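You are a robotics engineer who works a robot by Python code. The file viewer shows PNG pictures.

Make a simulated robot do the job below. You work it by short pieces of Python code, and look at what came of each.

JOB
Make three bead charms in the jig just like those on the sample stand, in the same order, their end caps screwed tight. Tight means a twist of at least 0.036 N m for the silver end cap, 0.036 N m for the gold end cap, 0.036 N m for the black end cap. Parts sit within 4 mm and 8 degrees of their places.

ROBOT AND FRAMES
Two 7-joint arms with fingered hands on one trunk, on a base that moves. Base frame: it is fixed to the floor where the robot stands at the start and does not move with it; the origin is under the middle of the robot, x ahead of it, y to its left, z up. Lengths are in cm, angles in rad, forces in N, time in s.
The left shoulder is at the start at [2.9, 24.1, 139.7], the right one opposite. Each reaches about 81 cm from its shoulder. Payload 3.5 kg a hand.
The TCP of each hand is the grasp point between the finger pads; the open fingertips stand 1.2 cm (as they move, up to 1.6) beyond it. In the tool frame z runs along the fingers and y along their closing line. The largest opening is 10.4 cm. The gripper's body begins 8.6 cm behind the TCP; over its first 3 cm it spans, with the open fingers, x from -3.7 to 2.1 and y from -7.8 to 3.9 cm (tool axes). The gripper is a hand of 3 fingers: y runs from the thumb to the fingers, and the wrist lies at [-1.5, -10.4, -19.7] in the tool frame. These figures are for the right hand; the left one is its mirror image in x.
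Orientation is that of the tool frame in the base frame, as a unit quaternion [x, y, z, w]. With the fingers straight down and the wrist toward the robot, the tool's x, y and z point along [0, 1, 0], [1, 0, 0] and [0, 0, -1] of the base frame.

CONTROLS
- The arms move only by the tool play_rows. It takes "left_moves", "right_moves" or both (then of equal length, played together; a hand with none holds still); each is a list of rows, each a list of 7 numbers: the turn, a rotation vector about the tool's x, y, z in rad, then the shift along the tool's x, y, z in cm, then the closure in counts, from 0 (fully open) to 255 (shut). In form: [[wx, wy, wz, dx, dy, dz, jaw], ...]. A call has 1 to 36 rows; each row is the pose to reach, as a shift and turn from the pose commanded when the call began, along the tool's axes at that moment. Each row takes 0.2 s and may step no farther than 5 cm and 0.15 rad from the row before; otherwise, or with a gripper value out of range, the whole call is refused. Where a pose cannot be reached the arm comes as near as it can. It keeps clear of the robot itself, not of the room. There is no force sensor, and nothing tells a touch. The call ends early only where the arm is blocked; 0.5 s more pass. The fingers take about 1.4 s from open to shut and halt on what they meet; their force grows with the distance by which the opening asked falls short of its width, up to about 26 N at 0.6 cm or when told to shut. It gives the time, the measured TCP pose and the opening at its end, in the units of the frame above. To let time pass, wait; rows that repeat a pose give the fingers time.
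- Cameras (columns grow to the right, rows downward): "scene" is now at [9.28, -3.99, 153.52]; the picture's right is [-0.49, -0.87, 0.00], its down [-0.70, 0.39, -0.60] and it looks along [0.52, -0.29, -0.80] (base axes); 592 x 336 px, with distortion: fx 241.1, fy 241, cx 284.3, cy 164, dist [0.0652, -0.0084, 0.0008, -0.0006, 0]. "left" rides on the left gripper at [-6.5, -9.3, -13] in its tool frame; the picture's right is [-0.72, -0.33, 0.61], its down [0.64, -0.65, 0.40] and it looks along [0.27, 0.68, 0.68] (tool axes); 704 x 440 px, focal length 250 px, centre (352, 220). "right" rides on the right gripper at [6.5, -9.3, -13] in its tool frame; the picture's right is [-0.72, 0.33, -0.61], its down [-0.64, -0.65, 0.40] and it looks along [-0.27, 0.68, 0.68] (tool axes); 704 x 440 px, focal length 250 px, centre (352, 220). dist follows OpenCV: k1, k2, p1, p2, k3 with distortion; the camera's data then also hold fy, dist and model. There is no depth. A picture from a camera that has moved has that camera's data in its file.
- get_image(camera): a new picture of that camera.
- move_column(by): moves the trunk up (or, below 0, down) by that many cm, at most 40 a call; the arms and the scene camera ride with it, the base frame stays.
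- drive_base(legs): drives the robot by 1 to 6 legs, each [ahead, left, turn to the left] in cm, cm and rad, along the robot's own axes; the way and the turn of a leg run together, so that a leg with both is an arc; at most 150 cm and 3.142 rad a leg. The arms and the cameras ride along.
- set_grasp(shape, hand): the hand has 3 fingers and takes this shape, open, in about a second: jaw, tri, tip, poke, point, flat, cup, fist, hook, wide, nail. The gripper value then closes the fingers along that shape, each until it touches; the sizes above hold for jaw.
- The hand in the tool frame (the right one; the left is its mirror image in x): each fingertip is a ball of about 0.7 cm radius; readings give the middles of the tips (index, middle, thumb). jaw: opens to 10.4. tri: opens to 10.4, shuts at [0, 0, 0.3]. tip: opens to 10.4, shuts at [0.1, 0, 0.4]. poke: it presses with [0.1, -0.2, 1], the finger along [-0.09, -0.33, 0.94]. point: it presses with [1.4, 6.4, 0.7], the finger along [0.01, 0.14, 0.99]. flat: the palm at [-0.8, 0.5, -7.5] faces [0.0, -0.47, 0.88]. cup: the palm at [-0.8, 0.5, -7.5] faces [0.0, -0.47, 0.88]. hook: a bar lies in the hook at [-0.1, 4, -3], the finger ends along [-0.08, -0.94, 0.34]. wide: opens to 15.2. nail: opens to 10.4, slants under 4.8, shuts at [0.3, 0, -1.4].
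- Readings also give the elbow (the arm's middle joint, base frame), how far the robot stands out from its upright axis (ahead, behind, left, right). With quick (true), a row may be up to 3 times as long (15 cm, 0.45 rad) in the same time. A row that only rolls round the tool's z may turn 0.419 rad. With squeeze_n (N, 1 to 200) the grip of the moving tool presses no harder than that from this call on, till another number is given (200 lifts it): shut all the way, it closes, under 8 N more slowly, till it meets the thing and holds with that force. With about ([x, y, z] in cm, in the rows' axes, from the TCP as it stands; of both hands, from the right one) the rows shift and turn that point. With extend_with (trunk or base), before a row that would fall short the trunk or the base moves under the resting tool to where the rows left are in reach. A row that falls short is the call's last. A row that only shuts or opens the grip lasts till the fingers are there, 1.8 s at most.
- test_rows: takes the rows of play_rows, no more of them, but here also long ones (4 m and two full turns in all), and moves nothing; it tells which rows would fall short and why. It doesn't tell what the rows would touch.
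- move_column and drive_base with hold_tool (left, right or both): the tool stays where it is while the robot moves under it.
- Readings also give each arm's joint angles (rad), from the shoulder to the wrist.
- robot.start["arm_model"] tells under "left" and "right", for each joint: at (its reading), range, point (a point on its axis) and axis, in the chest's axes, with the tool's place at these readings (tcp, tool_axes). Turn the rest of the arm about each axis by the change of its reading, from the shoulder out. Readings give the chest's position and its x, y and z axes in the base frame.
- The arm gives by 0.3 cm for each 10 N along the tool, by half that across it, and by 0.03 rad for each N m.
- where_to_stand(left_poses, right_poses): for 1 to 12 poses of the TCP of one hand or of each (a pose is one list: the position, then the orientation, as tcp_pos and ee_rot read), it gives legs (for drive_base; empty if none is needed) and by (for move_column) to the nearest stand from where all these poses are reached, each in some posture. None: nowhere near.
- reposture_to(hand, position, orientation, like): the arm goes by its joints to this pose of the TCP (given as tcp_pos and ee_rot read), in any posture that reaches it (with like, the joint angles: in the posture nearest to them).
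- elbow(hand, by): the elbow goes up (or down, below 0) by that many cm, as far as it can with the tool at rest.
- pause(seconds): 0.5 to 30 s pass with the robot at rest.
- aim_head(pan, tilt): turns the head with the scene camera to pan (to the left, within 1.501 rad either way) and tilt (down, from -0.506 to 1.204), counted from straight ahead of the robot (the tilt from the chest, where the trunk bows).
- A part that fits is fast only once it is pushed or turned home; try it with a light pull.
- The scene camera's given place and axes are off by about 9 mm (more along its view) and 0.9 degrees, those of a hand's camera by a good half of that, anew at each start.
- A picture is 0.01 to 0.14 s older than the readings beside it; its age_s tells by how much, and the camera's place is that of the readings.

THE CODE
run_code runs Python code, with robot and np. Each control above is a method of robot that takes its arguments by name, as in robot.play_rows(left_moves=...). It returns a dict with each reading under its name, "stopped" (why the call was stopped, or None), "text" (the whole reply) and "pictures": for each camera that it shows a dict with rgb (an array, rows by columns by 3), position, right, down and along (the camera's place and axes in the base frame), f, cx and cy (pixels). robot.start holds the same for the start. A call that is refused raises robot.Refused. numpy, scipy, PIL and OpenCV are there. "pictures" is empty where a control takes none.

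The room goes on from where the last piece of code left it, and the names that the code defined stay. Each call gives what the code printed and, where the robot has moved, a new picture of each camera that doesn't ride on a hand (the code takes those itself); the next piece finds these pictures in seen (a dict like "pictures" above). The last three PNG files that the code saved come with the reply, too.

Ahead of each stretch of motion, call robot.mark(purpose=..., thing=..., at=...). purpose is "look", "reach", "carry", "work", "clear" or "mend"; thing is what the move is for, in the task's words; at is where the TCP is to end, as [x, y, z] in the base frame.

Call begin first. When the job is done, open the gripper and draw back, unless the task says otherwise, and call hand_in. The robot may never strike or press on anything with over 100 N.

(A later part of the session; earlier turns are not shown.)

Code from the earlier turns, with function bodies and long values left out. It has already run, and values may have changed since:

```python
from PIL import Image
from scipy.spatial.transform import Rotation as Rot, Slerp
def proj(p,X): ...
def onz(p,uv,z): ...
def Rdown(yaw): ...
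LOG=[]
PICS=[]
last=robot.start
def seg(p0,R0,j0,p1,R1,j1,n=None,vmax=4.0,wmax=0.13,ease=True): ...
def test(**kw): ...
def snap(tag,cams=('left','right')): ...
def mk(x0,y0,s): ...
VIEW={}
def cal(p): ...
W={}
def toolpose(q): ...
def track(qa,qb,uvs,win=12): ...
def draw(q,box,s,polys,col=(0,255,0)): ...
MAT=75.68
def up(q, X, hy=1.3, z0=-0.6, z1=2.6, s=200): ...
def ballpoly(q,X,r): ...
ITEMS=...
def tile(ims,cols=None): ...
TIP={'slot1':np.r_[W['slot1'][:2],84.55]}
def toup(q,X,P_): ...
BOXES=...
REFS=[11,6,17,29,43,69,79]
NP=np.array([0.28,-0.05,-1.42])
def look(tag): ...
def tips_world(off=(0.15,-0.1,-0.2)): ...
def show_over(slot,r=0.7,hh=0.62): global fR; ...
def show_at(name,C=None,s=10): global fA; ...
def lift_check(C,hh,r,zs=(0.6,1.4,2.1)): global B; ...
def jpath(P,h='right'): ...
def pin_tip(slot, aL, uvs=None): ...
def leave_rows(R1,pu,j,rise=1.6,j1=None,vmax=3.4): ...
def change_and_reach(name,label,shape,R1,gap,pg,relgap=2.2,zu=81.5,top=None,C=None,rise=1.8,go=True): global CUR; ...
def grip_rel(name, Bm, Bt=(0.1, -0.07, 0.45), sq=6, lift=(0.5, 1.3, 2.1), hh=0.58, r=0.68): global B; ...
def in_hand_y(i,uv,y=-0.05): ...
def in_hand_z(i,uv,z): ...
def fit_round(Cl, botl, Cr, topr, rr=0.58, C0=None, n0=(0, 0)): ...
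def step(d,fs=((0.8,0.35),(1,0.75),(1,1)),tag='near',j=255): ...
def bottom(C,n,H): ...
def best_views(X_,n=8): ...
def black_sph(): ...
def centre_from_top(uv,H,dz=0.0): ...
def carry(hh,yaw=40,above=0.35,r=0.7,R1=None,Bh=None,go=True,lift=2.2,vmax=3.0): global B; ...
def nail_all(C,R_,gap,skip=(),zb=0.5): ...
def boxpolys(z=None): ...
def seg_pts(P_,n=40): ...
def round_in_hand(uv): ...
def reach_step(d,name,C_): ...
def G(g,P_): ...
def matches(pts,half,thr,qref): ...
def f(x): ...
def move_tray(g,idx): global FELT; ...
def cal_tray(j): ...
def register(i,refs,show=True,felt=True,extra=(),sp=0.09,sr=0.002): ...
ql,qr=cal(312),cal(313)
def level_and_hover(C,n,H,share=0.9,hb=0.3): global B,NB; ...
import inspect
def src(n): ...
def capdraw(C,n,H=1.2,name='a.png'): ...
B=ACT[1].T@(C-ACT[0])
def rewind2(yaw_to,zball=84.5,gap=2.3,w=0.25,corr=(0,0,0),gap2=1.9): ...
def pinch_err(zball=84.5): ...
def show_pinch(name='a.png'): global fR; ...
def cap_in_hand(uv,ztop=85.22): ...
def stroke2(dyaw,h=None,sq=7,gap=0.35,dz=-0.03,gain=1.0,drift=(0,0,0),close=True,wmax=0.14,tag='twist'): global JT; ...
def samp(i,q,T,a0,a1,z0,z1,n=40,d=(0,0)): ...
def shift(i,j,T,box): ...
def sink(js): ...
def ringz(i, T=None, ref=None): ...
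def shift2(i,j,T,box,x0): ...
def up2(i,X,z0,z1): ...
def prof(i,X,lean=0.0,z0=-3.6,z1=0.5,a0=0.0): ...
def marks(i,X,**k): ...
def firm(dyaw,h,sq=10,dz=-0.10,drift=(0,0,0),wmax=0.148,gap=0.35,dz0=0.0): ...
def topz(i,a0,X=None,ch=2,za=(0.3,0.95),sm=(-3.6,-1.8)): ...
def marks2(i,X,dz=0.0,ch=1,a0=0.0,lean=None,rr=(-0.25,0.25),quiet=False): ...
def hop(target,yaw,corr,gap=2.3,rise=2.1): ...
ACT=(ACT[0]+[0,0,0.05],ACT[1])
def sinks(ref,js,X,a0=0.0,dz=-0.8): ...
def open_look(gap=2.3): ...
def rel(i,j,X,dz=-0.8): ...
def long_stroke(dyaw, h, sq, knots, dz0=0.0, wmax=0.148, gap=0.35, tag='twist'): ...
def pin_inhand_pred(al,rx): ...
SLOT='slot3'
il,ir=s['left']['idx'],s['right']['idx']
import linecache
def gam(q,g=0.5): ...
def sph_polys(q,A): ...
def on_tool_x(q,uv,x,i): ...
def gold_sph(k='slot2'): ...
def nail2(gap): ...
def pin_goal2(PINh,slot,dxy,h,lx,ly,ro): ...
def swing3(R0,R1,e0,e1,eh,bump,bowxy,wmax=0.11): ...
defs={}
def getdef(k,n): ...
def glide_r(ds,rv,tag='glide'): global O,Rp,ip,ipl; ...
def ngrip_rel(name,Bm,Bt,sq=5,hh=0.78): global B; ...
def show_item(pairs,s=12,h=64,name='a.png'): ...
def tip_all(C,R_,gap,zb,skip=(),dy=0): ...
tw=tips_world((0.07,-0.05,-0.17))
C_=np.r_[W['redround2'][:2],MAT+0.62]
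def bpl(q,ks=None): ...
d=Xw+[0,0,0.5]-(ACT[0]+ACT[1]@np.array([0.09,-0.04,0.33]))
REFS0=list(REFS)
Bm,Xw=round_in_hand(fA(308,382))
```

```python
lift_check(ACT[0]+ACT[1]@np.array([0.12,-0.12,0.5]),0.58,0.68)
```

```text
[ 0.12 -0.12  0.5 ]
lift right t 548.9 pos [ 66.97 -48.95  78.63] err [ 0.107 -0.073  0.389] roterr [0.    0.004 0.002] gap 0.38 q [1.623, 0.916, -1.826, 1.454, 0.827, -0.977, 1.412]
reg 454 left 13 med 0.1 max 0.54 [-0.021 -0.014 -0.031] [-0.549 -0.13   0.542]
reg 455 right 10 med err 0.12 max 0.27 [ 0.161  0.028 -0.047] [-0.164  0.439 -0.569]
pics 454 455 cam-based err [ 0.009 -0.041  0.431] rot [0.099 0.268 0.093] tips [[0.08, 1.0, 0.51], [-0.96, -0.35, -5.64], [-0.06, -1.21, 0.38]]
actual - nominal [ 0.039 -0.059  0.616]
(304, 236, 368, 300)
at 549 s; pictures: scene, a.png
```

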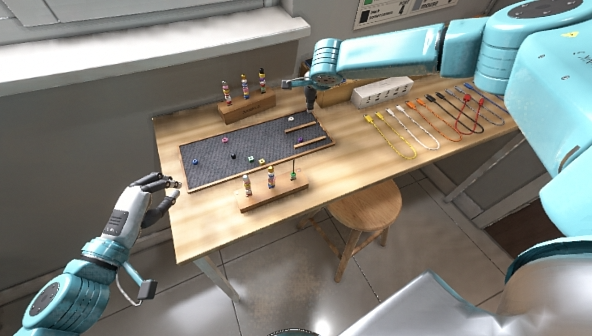

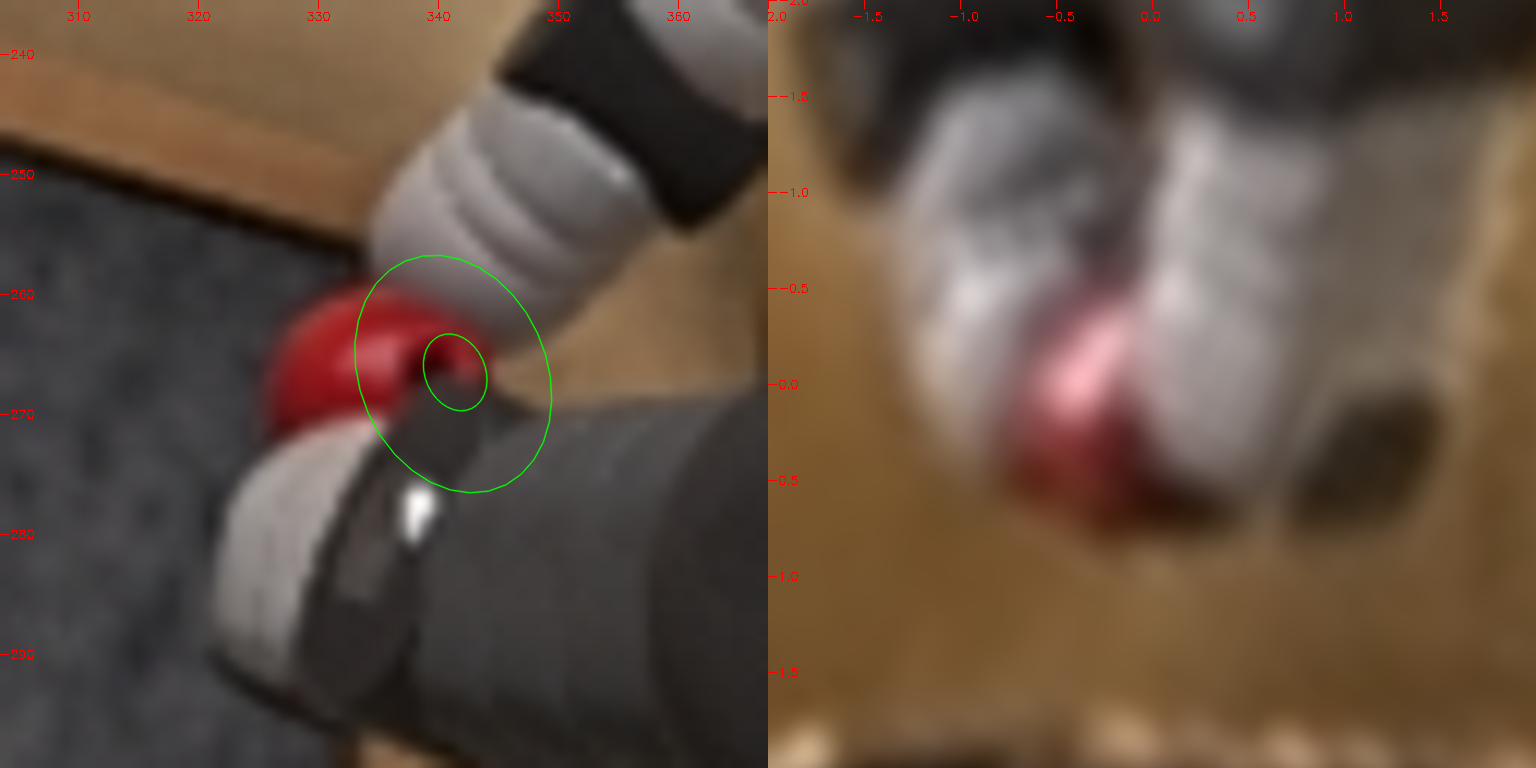

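```python
for k,t in enumerate(LOG):
    r=t[1]
    if isinstance(r,dict) and r.get('right_shape')=='tip' and t[0] in('grip','lift','carry','thread','level','lower','near') and r['right_finger_gap']<1.2 and (r['t']<330 or r['t']>540):
        f=np.array(r['right_fingertips']);print(k,t[0],round(r['t'],1),np.round(r['right_tcp_pos'],1),r['right_finger_gap'],f[0],f[2],round(float(np.linalg.norm(f[0]-f[2])),2))
i0=ir;s=snap('check');i1=s['right']['idx'];print(last['t'],last['right_finger_gap'],last['right_fingertips']);print(track(PICS[i0],PICS[i1],np.array([[331.,264.],[336,264]]),6))
```

```text
18 grip 36.1 [ 55.  -21.9  79.5] 0.0 [0.17 0.47 0.35] [-0.09 -0.39  0.2 ] 0.91
41 grip 70.0 [ 59.8 -21.7  76.6] 0.57 [0.13 1.3  0.52] [-0.07 -1.17  0.33] 2.49
42 carry 72.0 [ 49.4 -21.8  86.2] 0.81 [0.08 1.14 0.38] [-0.07 -1.17  0.33] 2.32
43 thread 73.2 [ 49.3 -21.5  85. ] 0.81 [0.08 1.14 0.38] [-0.07 -1.17  0.33] 2.32
46 grip 79.0 [ 59.3 -36.9  76.8] 0.63 [0.01 1.03 0.44] [ 0.   -1.3   0.35] 2.33
47 carry 81.5 [ 49.2 -21.5  86. ] 0.53 [0.01 1.03 0.44] [ 0.13 -1.18  0.35] 2.22
48 thread 82.5 [ 49.5 -21.5  85. ] 0.55 [0.01 1.03 0.44] [ 0.13 -1.18  0.35] 2.22
51 grip 88.7 [ 62.  -40.7  76.8] 0.69 [0.11 1.13 0.34] [ 0.01 -1.21  0.26] 2.34
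52 carry 91.4 [ 49.1 -21.5  86.3] 0.69 [0.11 1.13 0.34] [ 0.01 -1.21  0.26] 2.34
53 thread 92.5 [ 49.6 -21.6  85. ] 0.69 [0.11 1.13 0.34] [ 0.01 -1.21  0.26] 2.34
56 grip 98.1 [ 63.7 -26.9  76.8] 0.85 [0.02 1.29 0.46] [ 0.02 -1.13  0.28] 2.43
57 lift 99.3 [ 63.8 -26.8  78.4] 0.0 [0.14 0.82 0.39] [ 0.04 -0.65  0.22] 1.48
69 grip 123.3 [ 69.6 -15.9  76.8] 0.88 [0.13 1.22 0.38] [ 0.05 -1.18  0.34] 2.4
70 carry 125.8 [ 49.7 -21.6  86.1] 0.68 [-0.03  1.16  0.41] [-0.04 -1.02  0.35] 2.18
71 thread 127.1 [ 49.3 -21.6  85.1] 0.68 [-0.03  1.16  0.41] [-0.04 -1.02  0.35] 2.18
74 grip 132.2 [ 60.4 -12.8  76.7] 0.38 [0.09 1.09 0.53] [-0.06 -1.13  0.21] 2.25
75 lift 133.2 [ 60.4 -12.8  78.7] 0.37 [0.13 0.97 0.34] [ 0.05 -1.14  0.38] 2.11
76 carry 135.5 [ 49.3 -21.5  86.1] 0.46 [0.11 1.07 0.6 ] [ 0.15 -1.16  0.3 ] 2.25
77 thread 136.7 [ 49.6 -21.5  85.5] 0.46 [0.11 1.07 0.6 ] [ 0.15 -1.16  0.3 ] 2.25
101 grip 201.0 [ 51.2 -14.3  76.4] 0.34 [0.15 0.98 0.47] [ 0.02 -1.17  0.26] 2.16
102 lift 202.6 [ 51.2 -14.3  77.9] 0.33 [0.15 0.98 0.47] [ 0.03 -1.08  0.23] 2.08
104 lift 207.2 [ 50.8 -14.8  79.3] 0.79 [0.18 0.99 0.43] [ 0.02 -1.42  0.38] 2.42
149 grip 293.9 [ 59.7 -48.4  76.8] 0.71 [0.14 1.09 0.36] [ 0.02 -1.17  0.32] 2.26
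150 lift 294.9 [ 59.9 -48.5  79. ] 0.57 [0.11 1.02 0.48] [ 0.02 -1.17  0.32] 2.2
152 grip 298.7 [ 59.9 -48.2  76.7] 0.53 [0.09 0.97 0.55] [-0.05 -1.4   0.32] 2.39
153 lift 299.7 [ 59.8 -48.3  78.8] 0.53 [0.09 0.97 0.55] [-0.05 -1.4   0.32] 2.39
154 carry 302.4 [ 48.9 -26.8  86.2] 0.57 [0.09 0.97 0.55] [ 0.02 -1.36  0.34] 2.34
155 thread 303.8 [ 49.2 -27.2  85.2] 0.8 [0.06 1.13 0.53] [ 0.02 -1.36  0.34] 2.5
156 level 305.7 [ 48.8 -26.8  86.4] 0.79 [0.06 1.13 0.53] [ 0.02 -1.36  0.34] 2.5
157 near 306.4 [ 48.7 -27.1  85.8] 0.79 [0.06 1.13 0.53] [ 0.02 -1.36  0.34] 2.5
158 thread 307.5 [ 48.7 -27.   84.9] 0.79 [0.06 1.13 0.53] [ 0.02 -1.36  0.34] 2.5
161 grip 313.8 [ 63.1 -13.6  76.9] 1.18 [0.1  1.11 0.32] [ 0.01 -1.19  0.26] 2.3
162 carry 316.9 [ 49.  -27.1  86. ] 0.89 [0.15 1.08 0.36] [ 0.11 -1.19  0.22] 2.27
163 thread 318.1 [ 48.9 -27.   84.9] 0.89 [0.15 1.08 0.36] [ 0.11 -1.19  0.22] 2.27
166 grip 324.0 [ 69.2 -19.3  77. ] 0.06 [0.07 1.03 0.45] [ 0.07 -1.34  0.34] 2.37
167 lift 325.0 [ 69.  -19.4  79. ] 0.18 [0.07 1.03 0.45] [ 0.07 -1.34  0.34] 2.37
168 carry 327.7 [ 49.  -26.8  86.4] 0.02 [0.07 1.03 0.45] [ 0.07 -1.34  0.34] 2.37
169 thread 329.0 [ 48.8 -27.1  85. ] 0.02 [0.07 1.03 0.45] [ 0.07 -1.34  0.34] 2.37
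260 grip 547.7 [ 67.  -49.   76.7] 0.5 [0.04 1.06 0.54] [ 0.1  -1.29  0.3 ] 2.36
261 lift 548.9 [ 67.  -49.   78.6] 0.38 [0.08 1.   0.51] [-0.06 -1.21  0.38] 2.22
548.9 0.38 [[0.08, 1.0, 0.51], [-0.96, -0.35, -5.64], [-0.06, -1.21, 0.38]]
[[-0.015  0.005  1.   ]
 [-0.02   0.002  1.   ]]
at 549 s; pictures: none, as the robot has not moved
```

```python
ids=[(p['idx'],p.get('tag'),round(p.get('t',0),1)) for p in PICS if p['cam']=='right' and p.get('tag') in('lift','over') and p['idx']<306];print(ids)
def near_t(t): return min([p for p in PICS if p['cam']=='right'],key=lambda p:abs(p.get('t',-99)-t))['idx']
print(PICS[ir].keys())
```

```text
[(75, 'over', 0), (83, 'over', 0), (91, 'over', 0), (99, 'lift', 0), (105, 'lift', 0), (107, 'over', 0), (115, 'over', 0), (123, 'lift', 0), (125, 'over', 0), (171, 'lift', 0), (177, 'lift', 0), (181, 'over', 0), (189, 'lift', 0), (191, 'over', 0), (253, 'lift', 0), (255, 'over', 0), (263, 'lift', 0), (269, 'lift', 0), (271, 'over', 0), (275, 'over', 0), (285, 'over', 0), (293, 'lift', 0), (295, 'over', 0), (305, 'lift', 0)]
dict_keys(['position', 'right', 'down', 'along', 'f', 'cx', 'cy', 'age_s', 'rgb', 'tag', 'cam', 'read', 'cmd', 'idx'])
at 549 s; pictures: none, as the robot has not moved
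```

```python
ims=[draw(gam(PICS[i],0.8),(312,242,360,298),11,[]) for i in(75,115,263,269,271,ir)]
Image.fromarray(np.vstack([np.hstack(ims[:3]),np.hstack(ims[3:])])).save('a.png')
```

```text
at 549 s; pictures: a.png
```

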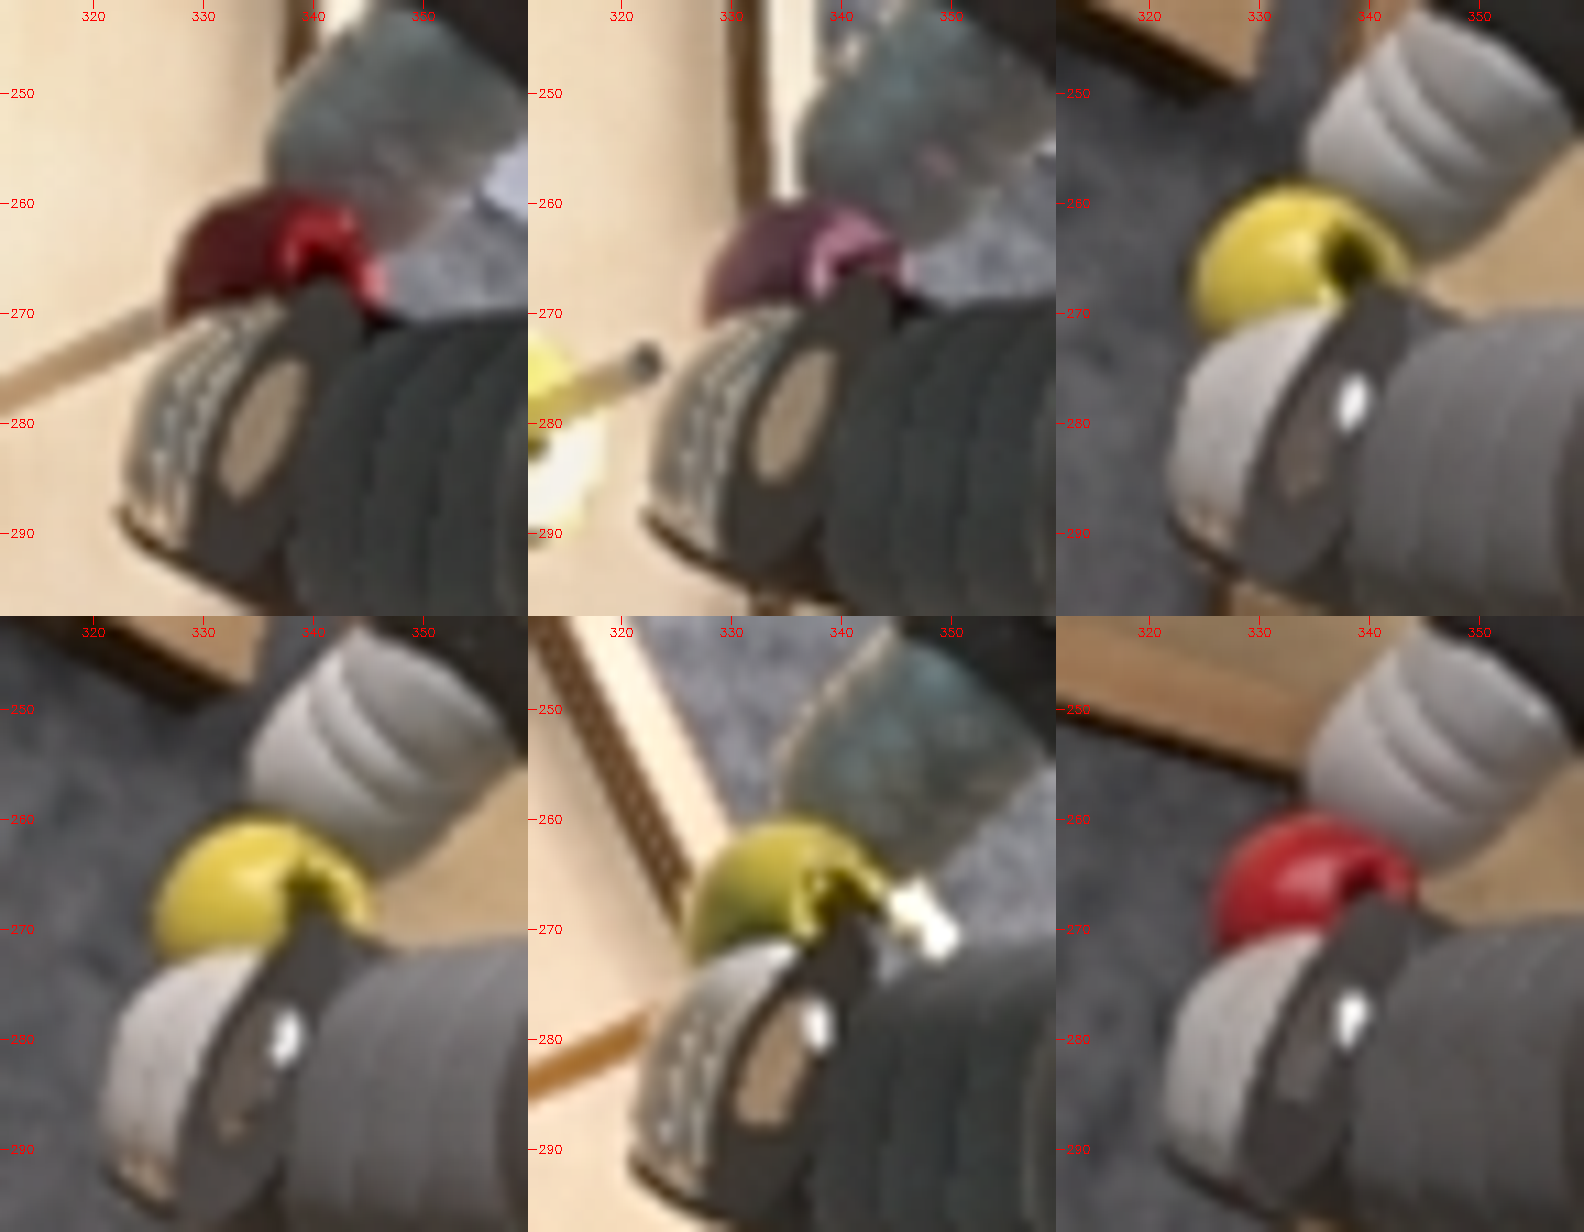

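```python
REFS[:]=REFS0;Bw=in_hand_y(ir,np.array([335.4,269.4]),-0.17);print(Bw)
carry(0.62,yaw=36,above=0.25,r=0.68,Bh=Bw,lift=0,vmax=2.8)
```

```text
[ 0.151 -0.17   0.563]
15 [[ 1.8  3.4  5.3  6.9  7.9  8.6  9.1  9.6 10.   8.7  8.5  8.4  7.9  7.5  7.4]
 [28.6 28.4 28.3 28.4 28.7 29.1 29.1 27.1 25.1 23.2 21.9 21.3 21.2 21.1 21.1]
 [14.  13.4 12.9 12.9 12.  10.1  8.3  6.7  4.9  2.9  1.6  1.2  0.7  0.4  0.3]]
every row is in reach
right fingertips at the last pose, as now bent (base frame): [[49.5, -31.8, 85.8], [49.0, -33.4, 92.0], [47.8, -33.2, 85.9]]
carry right t 552.2 pos [ 48.59 -32.5   86.33] err [-0.122 -0.026  0.347] roterr [-0.003 -0.001 -0.002] gap 0.35 q [1.824, 1.265, -1.887, 2.304, 1.047, -0.796, 0.602]
reg 458 left 12 med 0.09 max 1.77 [-0.007  0.006 -0.013] [-0.154  0.22  -0.587]
reg 459 right 110 med err 0.2 max 3.94 [-0.003  0.007 -0.006] [-2.135  1.694  3.642]
pics 458 459 cam-based err [-0.083  0.1    0.34 ] rot [-0.07  -0.037 -0.29 ] tips [[0.08, 1.0, 0.51], [-0.96, -0.35, -5.64], [-0.06, -1.21, 0.38]]
actual - nominal [-0.075  0.088  0.463]
bead rel tip [-0.082  0.101  1.21 ]
(297, 241, 361, 305)
at 552 s; pictures: scene, a.png
```

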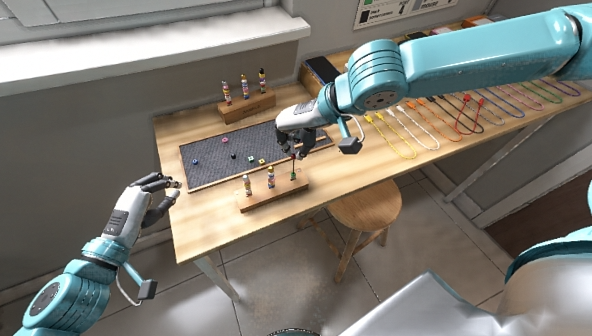

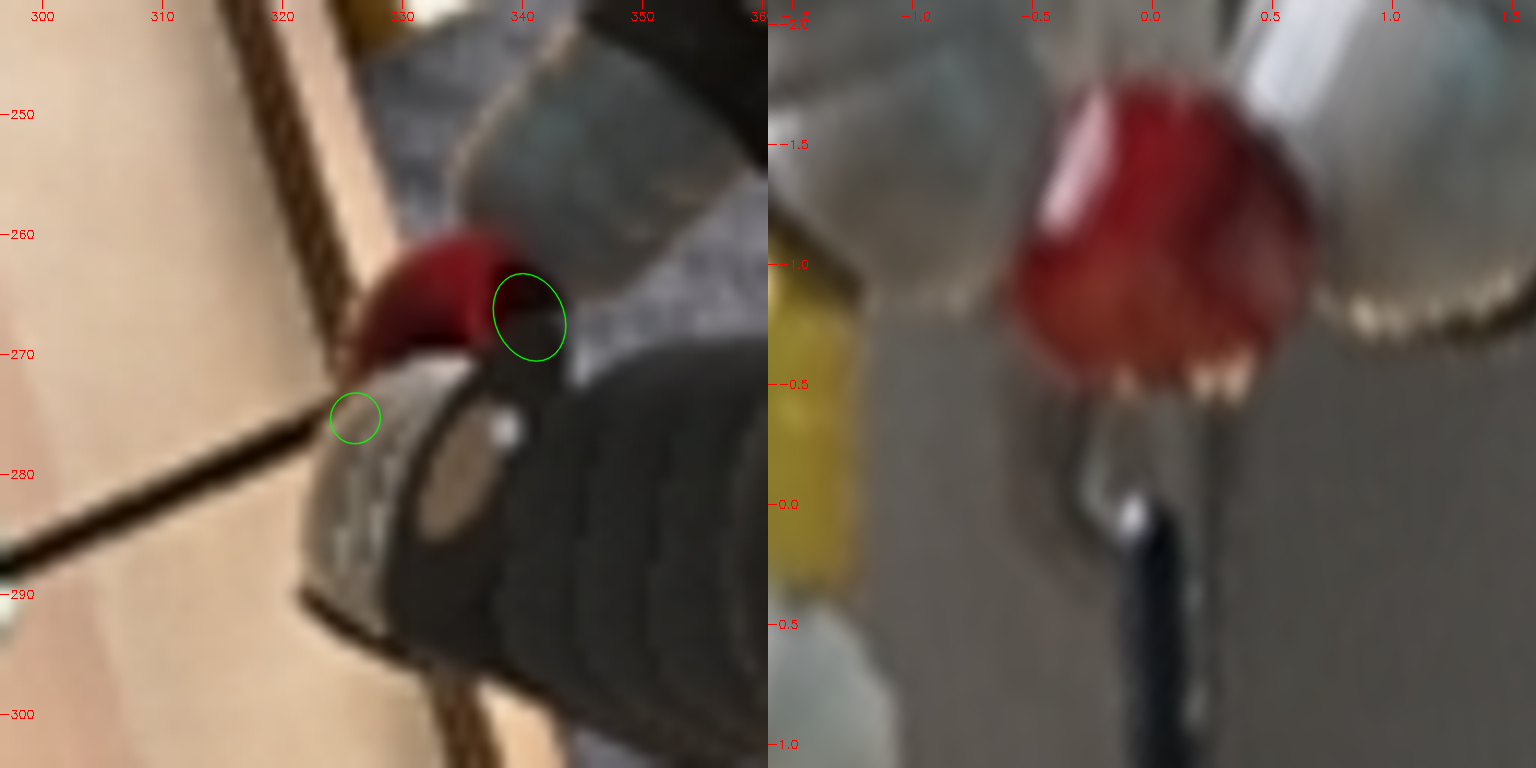

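```python
C=ACT[0]+ACT[1]@B;bx=(314,250,354,290);fZ=mk(314,250,20)
a=draw(gam(qr,0.55),bx,20,[ballpoly(qr,C,0.68)]);b=up(gam(ql,0.7),TIP[SLOT],hy=1.3,z0=-0.6,z1=2.0,s=307);Image.fromarray(tile([a,b])).save('a.png')
Image.fromarray(draw(gam(qr,0.7),(250,255,340,325),12,[proj(qr,[W[SLOT]-[0,0,0.7],TIP[SLOT]])])).save('b.png')
```

```text
at 552 s; pictures: a.png, b.png
```

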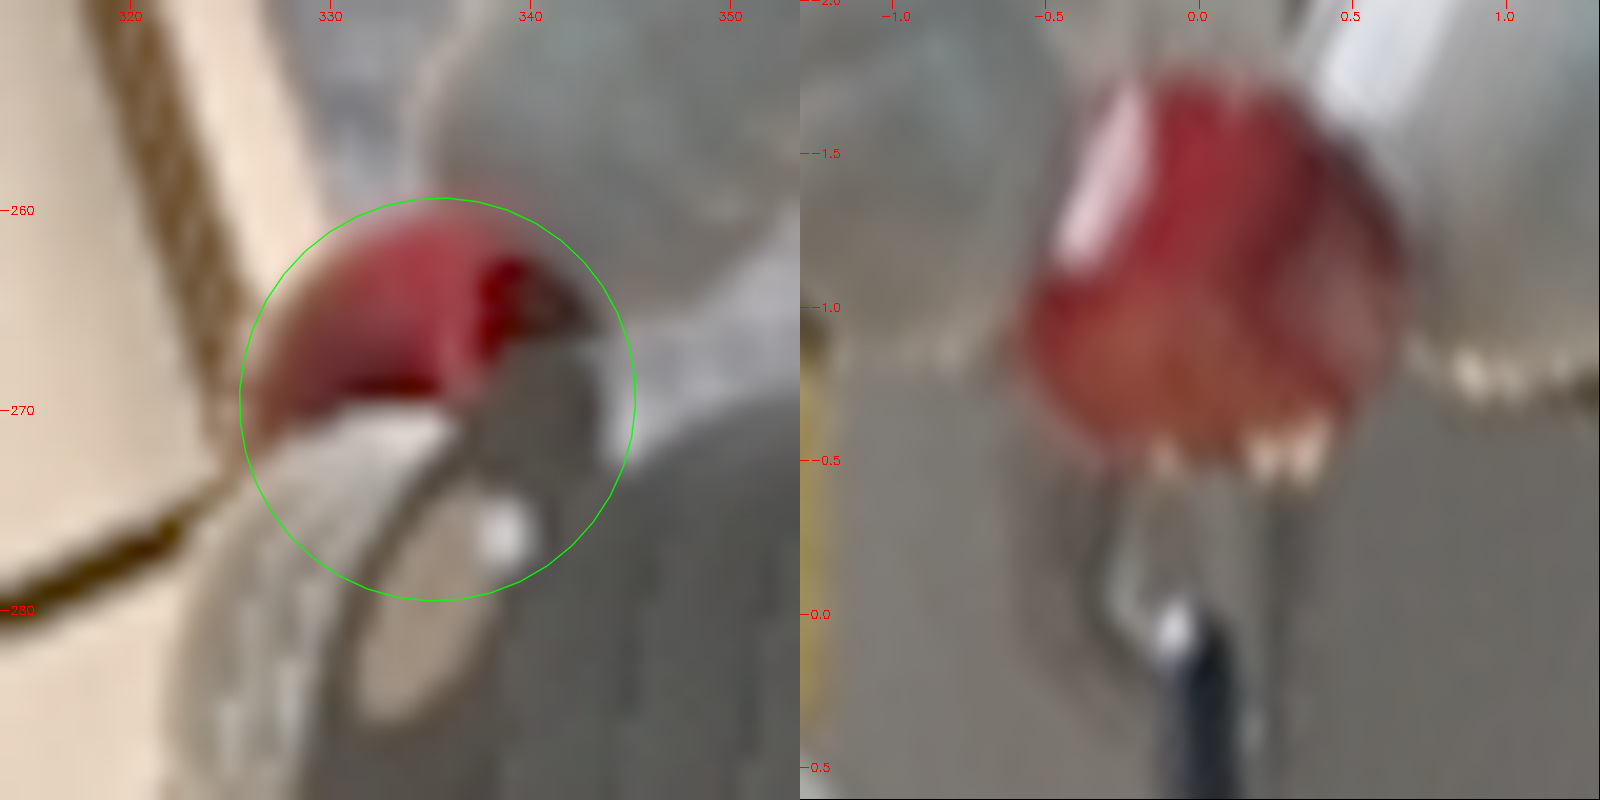

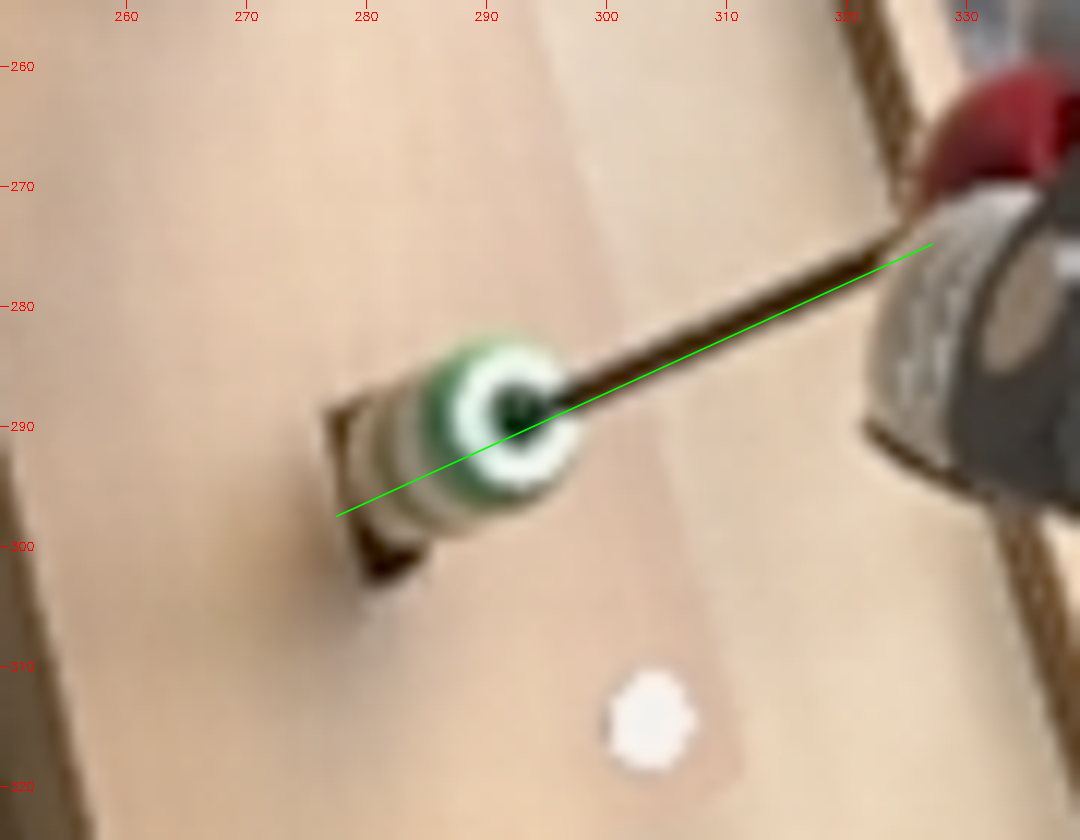

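```python
fb=mk(250,255,12);Told=pin_tip(SLOT,-0.015,[fb(872,250),fb(800,282)]);da=toup(ql,Told,TIP[SLOT])[0,0]
C,n=fit_round((0.02-da,1.12),(0.03-da,0.54),fZ(436,402),fZ(533,335),rr=0.56);B=ACT[1].T@(C-ACT[0]);b=bottom(C,n,1.24)
if np.degrees(np.arccos(n[2]))<9 and np.linalg.norm(b[:2])<0.3:
    depth=0.7;f1=b[2]/(b[2]+depth);step([-b[0],-b[1],-b[2]-depth],fs=((0.9,f1*0.35),(1,f1+0.08),(1,0.5+f1/2),(1,1)),tag='thread');show_over(SLOT,0.68,0.58)
```

```text
tip moved [-0.021  0.135] rel slot [0.34 0.15 7.2 ]
centre rel tip [-0.   -0.04  1.12] n [0.05 0.11 0.99] tilt 7.0 res [-0.8 -0.1  0.  -0.   0.5  0.6 -0.5  0.4] in hand [ 0.11 -0.13  0.65] [ 0.06  0.11 -0.99]
bottom rel tip [-0.04 -0.11  0.51]
thread right t 553.4 pos [ 48.68 -32.27  85.09] err [-0.047  0.066  0.343] roterr [-0.001 -0.     0.003] gap 0.33 q [1.789, 1.25, -1.894, 2.29, 1.0, -0.775, 0.625]
reg 460 left 14 med 0.07 max 0.59 [ 0.011 -0.005 -0.007] [-0.148 -0.005 -0.268]
reg 461 right 106 med err 0.23 max 4.06 [ 0.007 -0.063 -0.137] [-1.705  1.103  5.602]
pics 460 461 cam-based err [-0.015  0.111  0.379] rot [0.092 0.053 0.013] tips [[0.08, 1.0, 0.51], [-0.96, -0.35, -5.64], [0.03, -1.18, 0.31]]
actual - nominal [-0.03   0.129  0.471]
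asked [ 0.04  0.11 -1.21] moved [ 0.08  0.15 -1.2 ]
bead rel tip [ 0.078  0.109 -0.076]
(306, 237, 370, 301)
at 553 s; pictures: scene, a.png
```

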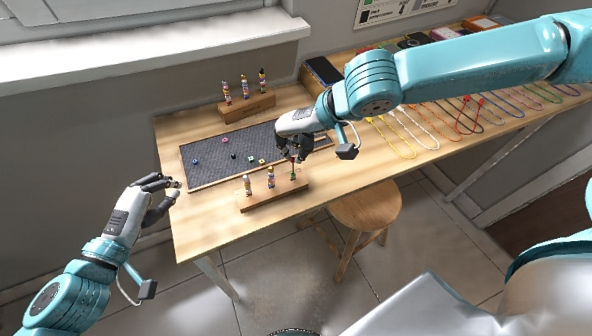

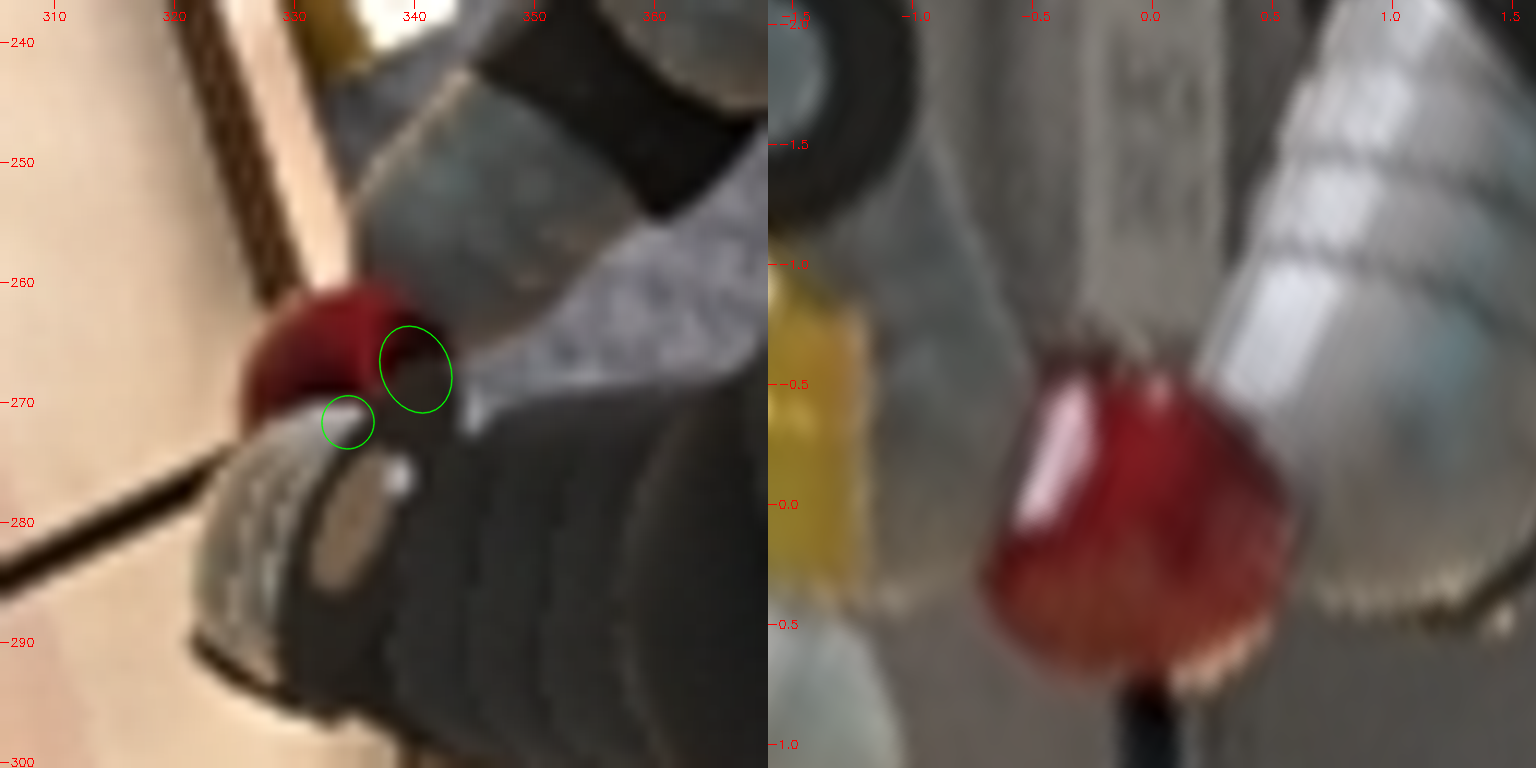

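```python
print(onz(cal(449),mk(100,100,4)(606,603),MAT+0.72),W['whitedisc'])
for y_ in range(50,111,8): print(y_,nail_all(W['whitedisc'],Rdown(y_),2.1,['whitedisc'],zb=0.6))
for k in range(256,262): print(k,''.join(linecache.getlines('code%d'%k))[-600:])
```

```text
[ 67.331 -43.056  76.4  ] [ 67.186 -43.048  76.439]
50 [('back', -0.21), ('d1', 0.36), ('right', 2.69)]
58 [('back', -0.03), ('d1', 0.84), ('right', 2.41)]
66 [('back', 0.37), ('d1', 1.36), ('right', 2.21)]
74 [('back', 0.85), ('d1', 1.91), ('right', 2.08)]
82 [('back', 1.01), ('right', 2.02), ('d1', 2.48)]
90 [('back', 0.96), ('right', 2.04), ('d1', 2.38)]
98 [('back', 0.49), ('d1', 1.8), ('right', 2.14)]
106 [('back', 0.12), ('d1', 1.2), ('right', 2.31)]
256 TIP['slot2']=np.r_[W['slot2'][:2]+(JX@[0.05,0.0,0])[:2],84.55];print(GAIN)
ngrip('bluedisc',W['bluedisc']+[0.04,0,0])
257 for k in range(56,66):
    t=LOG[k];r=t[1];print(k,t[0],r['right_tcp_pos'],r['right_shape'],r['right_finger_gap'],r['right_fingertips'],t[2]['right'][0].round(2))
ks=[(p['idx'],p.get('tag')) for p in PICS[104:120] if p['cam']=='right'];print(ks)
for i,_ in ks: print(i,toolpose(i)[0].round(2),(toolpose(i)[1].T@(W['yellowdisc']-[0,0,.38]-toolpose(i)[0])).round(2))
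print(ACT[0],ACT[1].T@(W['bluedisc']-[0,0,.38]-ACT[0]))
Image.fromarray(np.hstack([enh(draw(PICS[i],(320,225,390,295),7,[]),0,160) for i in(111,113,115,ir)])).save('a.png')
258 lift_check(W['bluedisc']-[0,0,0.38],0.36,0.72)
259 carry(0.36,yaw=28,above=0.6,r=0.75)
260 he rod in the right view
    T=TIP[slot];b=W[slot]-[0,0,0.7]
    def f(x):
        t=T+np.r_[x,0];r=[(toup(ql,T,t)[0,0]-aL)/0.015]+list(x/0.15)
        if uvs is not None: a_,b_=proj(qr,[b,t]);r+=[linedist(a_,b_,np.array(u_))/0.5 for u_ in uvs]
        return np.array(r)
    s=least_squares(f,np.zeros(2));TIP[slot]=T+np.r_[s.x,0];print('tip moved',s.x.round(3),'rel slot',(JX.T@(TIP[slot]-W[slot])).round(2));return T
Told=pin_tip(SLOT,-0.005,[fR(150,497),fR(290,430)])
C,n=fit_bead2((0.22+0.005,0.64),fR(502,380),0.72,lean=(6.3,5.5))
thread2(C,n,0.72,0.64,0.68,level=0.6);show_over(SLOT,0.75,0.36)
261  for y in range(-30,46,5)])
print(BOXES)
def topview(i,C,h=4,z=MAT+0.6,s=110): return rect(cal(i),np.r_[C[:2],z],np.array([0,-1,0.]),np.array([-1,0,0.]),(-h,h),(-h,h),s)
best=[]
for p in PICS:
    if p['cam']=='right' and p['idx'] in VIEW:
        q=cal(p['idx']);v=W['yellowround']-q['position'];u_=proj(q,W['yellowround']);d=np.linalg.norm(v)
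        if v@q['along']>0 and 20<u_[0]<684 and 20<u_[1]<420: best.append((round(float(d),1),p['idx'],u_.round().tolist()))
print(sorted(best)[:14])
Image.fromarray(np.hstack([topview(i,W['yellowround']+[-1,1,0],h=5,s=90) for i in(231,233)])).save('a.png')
at 553 s; pictures: none, as the robot has not moved
```

```python
W['whitedisc'][:2]=[67.25,-43.04];ITEMS['whitedisc']=W['whitedisc'];Rn=Rdown(74);pn=np.r_[W['whitedisc'][:2],0]-Rn@NP*[1,1,0];pn[2]=75.35
REFS[:]=REFS0+[449]
change_and_reach('whitedisc','white disc bead','nail',Rn,2.1,pn,top=0.72,relgap=2.0,rise=1.6,zu=79.6)
```

```text
9 [[ 7.7  7.9  9.1  9.   8.3  6.8  4.8  3.2  2.5]
 [20.9 21.6 22.7 24.2 25.7 27.1 28.5 29.7 30.2]
 [ 0.8  2.2  5.5  8.7  7.4  6.6  4.9  2.9  2.3]]
open [ 2.5 27.6  5.3]
right hand would fall short: row 16, 17 (row 16: the arm is stretched; short by 0.6 cm and 0.0 rad; the last pose is in reach with the trunk moved by -10.0 cm; with extend_with the robot looks for a place from which the rows are in reach)
right fingertips at the last pose, as now bent (base frame): [[67.8, -42.1, 75.3], [68.4, -43.6, 81.5], [67.3, -44.2, 75.5]]
Traceback (most recent call last):
  File "code444", line 3, in <module>
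    change_and_reach('whitedisc','white disc bead','nail',Rn,2.1,pn,top=0.72,relgap=2.0,rise=1.6,zu=79.6)
    ~~~~~~~~~~~~~~~~^^^^^^^^^^^^^^^^^^^^^^^^^^^^^^^^^^^^^^^^^^^^^^^^^^^^^^^^^^^^^^^^^^^^^^^^^^^^^^^^^^^^^
  File "code262", line 10, in change_and_reach
    assert cl[1].min()>1 and cl[2].min()>0.1 and c2.min()>1.5 and r['text'].startswith('every')
           ^^^^^^^^^^^^^^^^^^^^^^^^^^^^^^^^^^^^^^^^^^^^^^^^^^^^^^^^^^^^^^^^^^^^^^^^^^^^^^^^^^^^
AssertionError
at 553 s; pictures: scene
```

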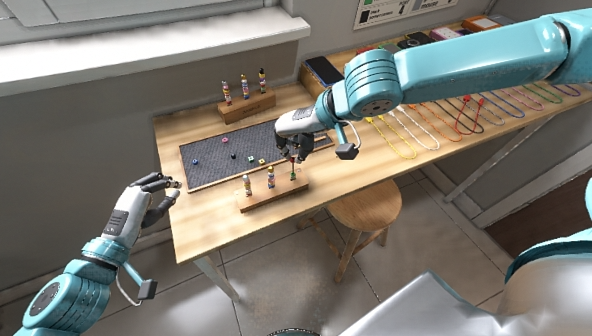

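```python
TILT=Rot.from_euler('y',-8,degrees=True).as_matrix();Rn=Rdown(72)@TILT
print(nail_all(W['whitedisc'],Rn,2.1,['whitedisc'],zb=0.6))
NB_=np.array([0.28,-0.1,-1.62]);pn=np.r_[W['whitedisc'][:2],76.95]-Rn@NB_;print(pn)
P=leave_rows(Rn,np.r_[pn[:2],79.6],200,1.6)+seg(np.r_[pn[:2],79.6],Rn,200,pn-[0,0,1.3],Rn,200,n=3);r=test(right=P);print(jpath(P)[-1].round(2))
if r['text'].startswith('every'): change_and_reach('whitedisc','white disc bead','nail',Rn,2.1,pn,top=0.72,relgap=2.0,rise=1.6,zu=79.6)
```

```text
[('back', 0.7), ('d1', 1.74), ('right', 2.13)]
[ 67.759 -43.1    75.385]
every row is in reach
right fingertips at the last pose, as now bent (base frame): [[68.1, -42.1, 74.0], [67.8, -43.4, 80.3], [67.5, -44.3, 74.2]]
[ 1.4   0.67 -1.52  0.7   2.22 -0.98 -1.6 ]
9 [[ 7.7  7.9  9.1  9.   8.3  6.8  4.8  3.2  2.5]
 [20.9 21.6 22.7 24.1 25.6 27.  28.5 29.6 30.1]
 [ 0.8  2.2  5.5  8.6  7.3  6.6  4.8  2.9  2.3]]
open [ 2.5 27.6  5.2]
every row is in reach
right fingertips at the last pose, as now bent (base frame): [[68.1, -42.1, 75.3], [67.8, -43.4, 81.6], [67.5, -44.3, 75.5]]
release right t 555.0 pos [ 48.69 -32.27  85.11] err [-0.046  0.058  0.361] roterr [-0.003 -0.001  0.003] gap 1.9 q [1.789, 1.25, -1.894, 2.29, 1.0, -0.775, 0.625]
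over right t 557.2 pos [ 67.8  -43.07  80.08] err [0.041 0.03  0.48 ] roterr [ 0.001 -0.004  0.004] gap 1.9 q [1.538, 0.782, -1.606, 0.908, 2.201, -0.99, -1.45]
reach right t 562.5 pos [ 67.92 -43.18  75.82] err [ 0.161 -0.08   0.435] roterr [-0.001 -0.004  0.   ] gap 2.19 q [1.449, 0.703, -1.597, 0.759, 2.255, -0.967, -1.571]
reg 462 left 14 med 0.07 max 0.17 [-0.008 -0.016 -0.021] [-0.303 -0.026  0.246]
reg 463 right 200 med err 0.26 max 7.24 [-0.09   0.029  0.158] [ 5.162  0.875 -1.238]
pics 462 463 cam-based err [0.145 0.186 0.358] rot [ 0.202 -0.339  0.343] tips [[0.26, 1.85, -1.37], [-0.87, -0.43, -4.68], [0.19, -1.7, -1.54]]
actual - nominal [0.139 0.211 0.452]
tips [[ 67.926 -41.041  77.228]
 [ 66.892 -44.438  77.388]] mid rel [0.159 0.301 0.908]
at 562 s; pictures: scene, a.png
```

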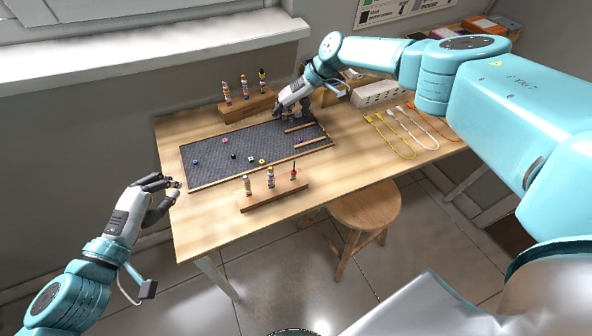

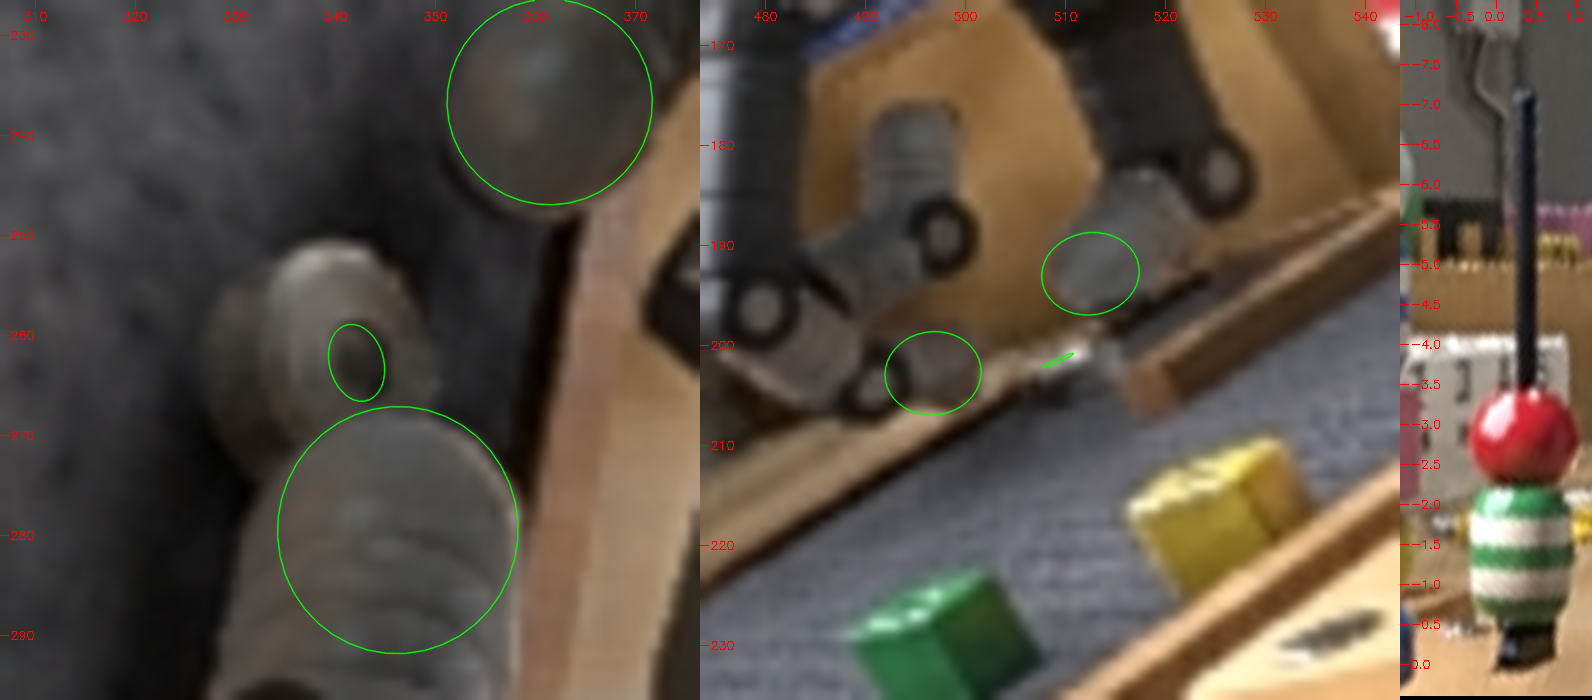

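```python
for p in PICS:
    if p['cam']=='right' and p['tag']=='grip' and p['read'].get('right_shape')=='nail' and p['idx'] in VIEW:
        tp,tR=toolpose(p['idx']);print(p['idx'],round(p['read']['t']),tp.round(2),'cmd z',p['cmd']['right'][0][2].round(2) if isinstance(p['cmd'],dict) else p['cmd'],'disc centre z in tool',round(tp[2]-76.04,2),p['read']['right_finger_gap'],p['read']['right_fingertips'][0],p['read']['right_fingertips'][2])
Bm=centre_from_top(fA(360,365),0.72)
```

```text
103 108 [ 63.55 -26.81  74.84] cmd z 74.72 disc centre z in tool -1.2 1.41 [0.21, 1.23, -1.44] [0.15, -1.58, -1.53]
187 224 [ 52.43 -18.44  76.21] cmd z 76.08 disc centre z in tool 0.17 0.82 [0.35, 1.05, -1.41] [0.36, -1.21, -1.62]
251 279 [ 68.5  -28.26  74.94] cmd z 74.72 disc centre z in tool -1.1 1.01 [0.29, 1.22, -1.36] [0.3, -1.38, -1.53]
309 345 [ 54.89 -48.62  74.99] cmd z 74.69 disc centre z in tool -1.05 1.46 [0.24, 1.21, -1.51] [0.25, -1.64, -1.49]
311 348 [ 54.97 -48.44  75.22] cmd z 74.9 disc centre z in tool -0.82 0.77 [0.32, 0.98, -1.41] [0.16, -1.31, -1.56]
441 532 [ 65.7  -24.03  74.99] cmd z 74.68 disc centre z in tool -1.05 1.01 [0.27, 1.14, -1.42] [0.17, -1.42, -1.56]
at [ 67.28 -43.04  76.04] in hand [ 0.51 -0.31 -0.38]
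at 562 s; pictures: none, as the robot has not moved
```

```python
Cg=ngrip_rel('whitedisc',Bm,(0.29,-0.08,-1.1),hh=0.36)
```

```text
move [-0.18 -0.18 -0.75]
grip right t 564.6 pos [ 67.61 -43.35  75.18] err [-0.008 -0.083  0.548] roterr [-0.004  0.002 -0.006] gap 1.07 q [1.431, 0.693, -1.587, 0.735, 2.258, -0.969, -1.592]
reg 464 left 14 med 0.06 max 0.29 [-0.005 -0.015 -0.03 ] [-0.204 -0.019  0.036]
reg 465 right 199 med err 0.29 max 7.31 [-0.059 -0.121  0.17 ] [ 5.851  1.34  -0.829]
pics 464 465 cam-based err [0.202 0.212 0.4  ] rot [ 0.024  0.019 -0.003] tips [[0.41, 1.22, -1.37], [-0.91, -0.34, -5.13], [0.29, -1.37, -1.46]]
actual - nominal [0.229 0.254 0.491]
in hand [ 0.37 -0.15 -1.07]
tips [[ 67.509 -41.737  76.494]
 [ 66.824 -44.238  76.586]] mid rel [-0.113  0.057  0.14 ]
at 565 s; pictures: scene, a.png
```

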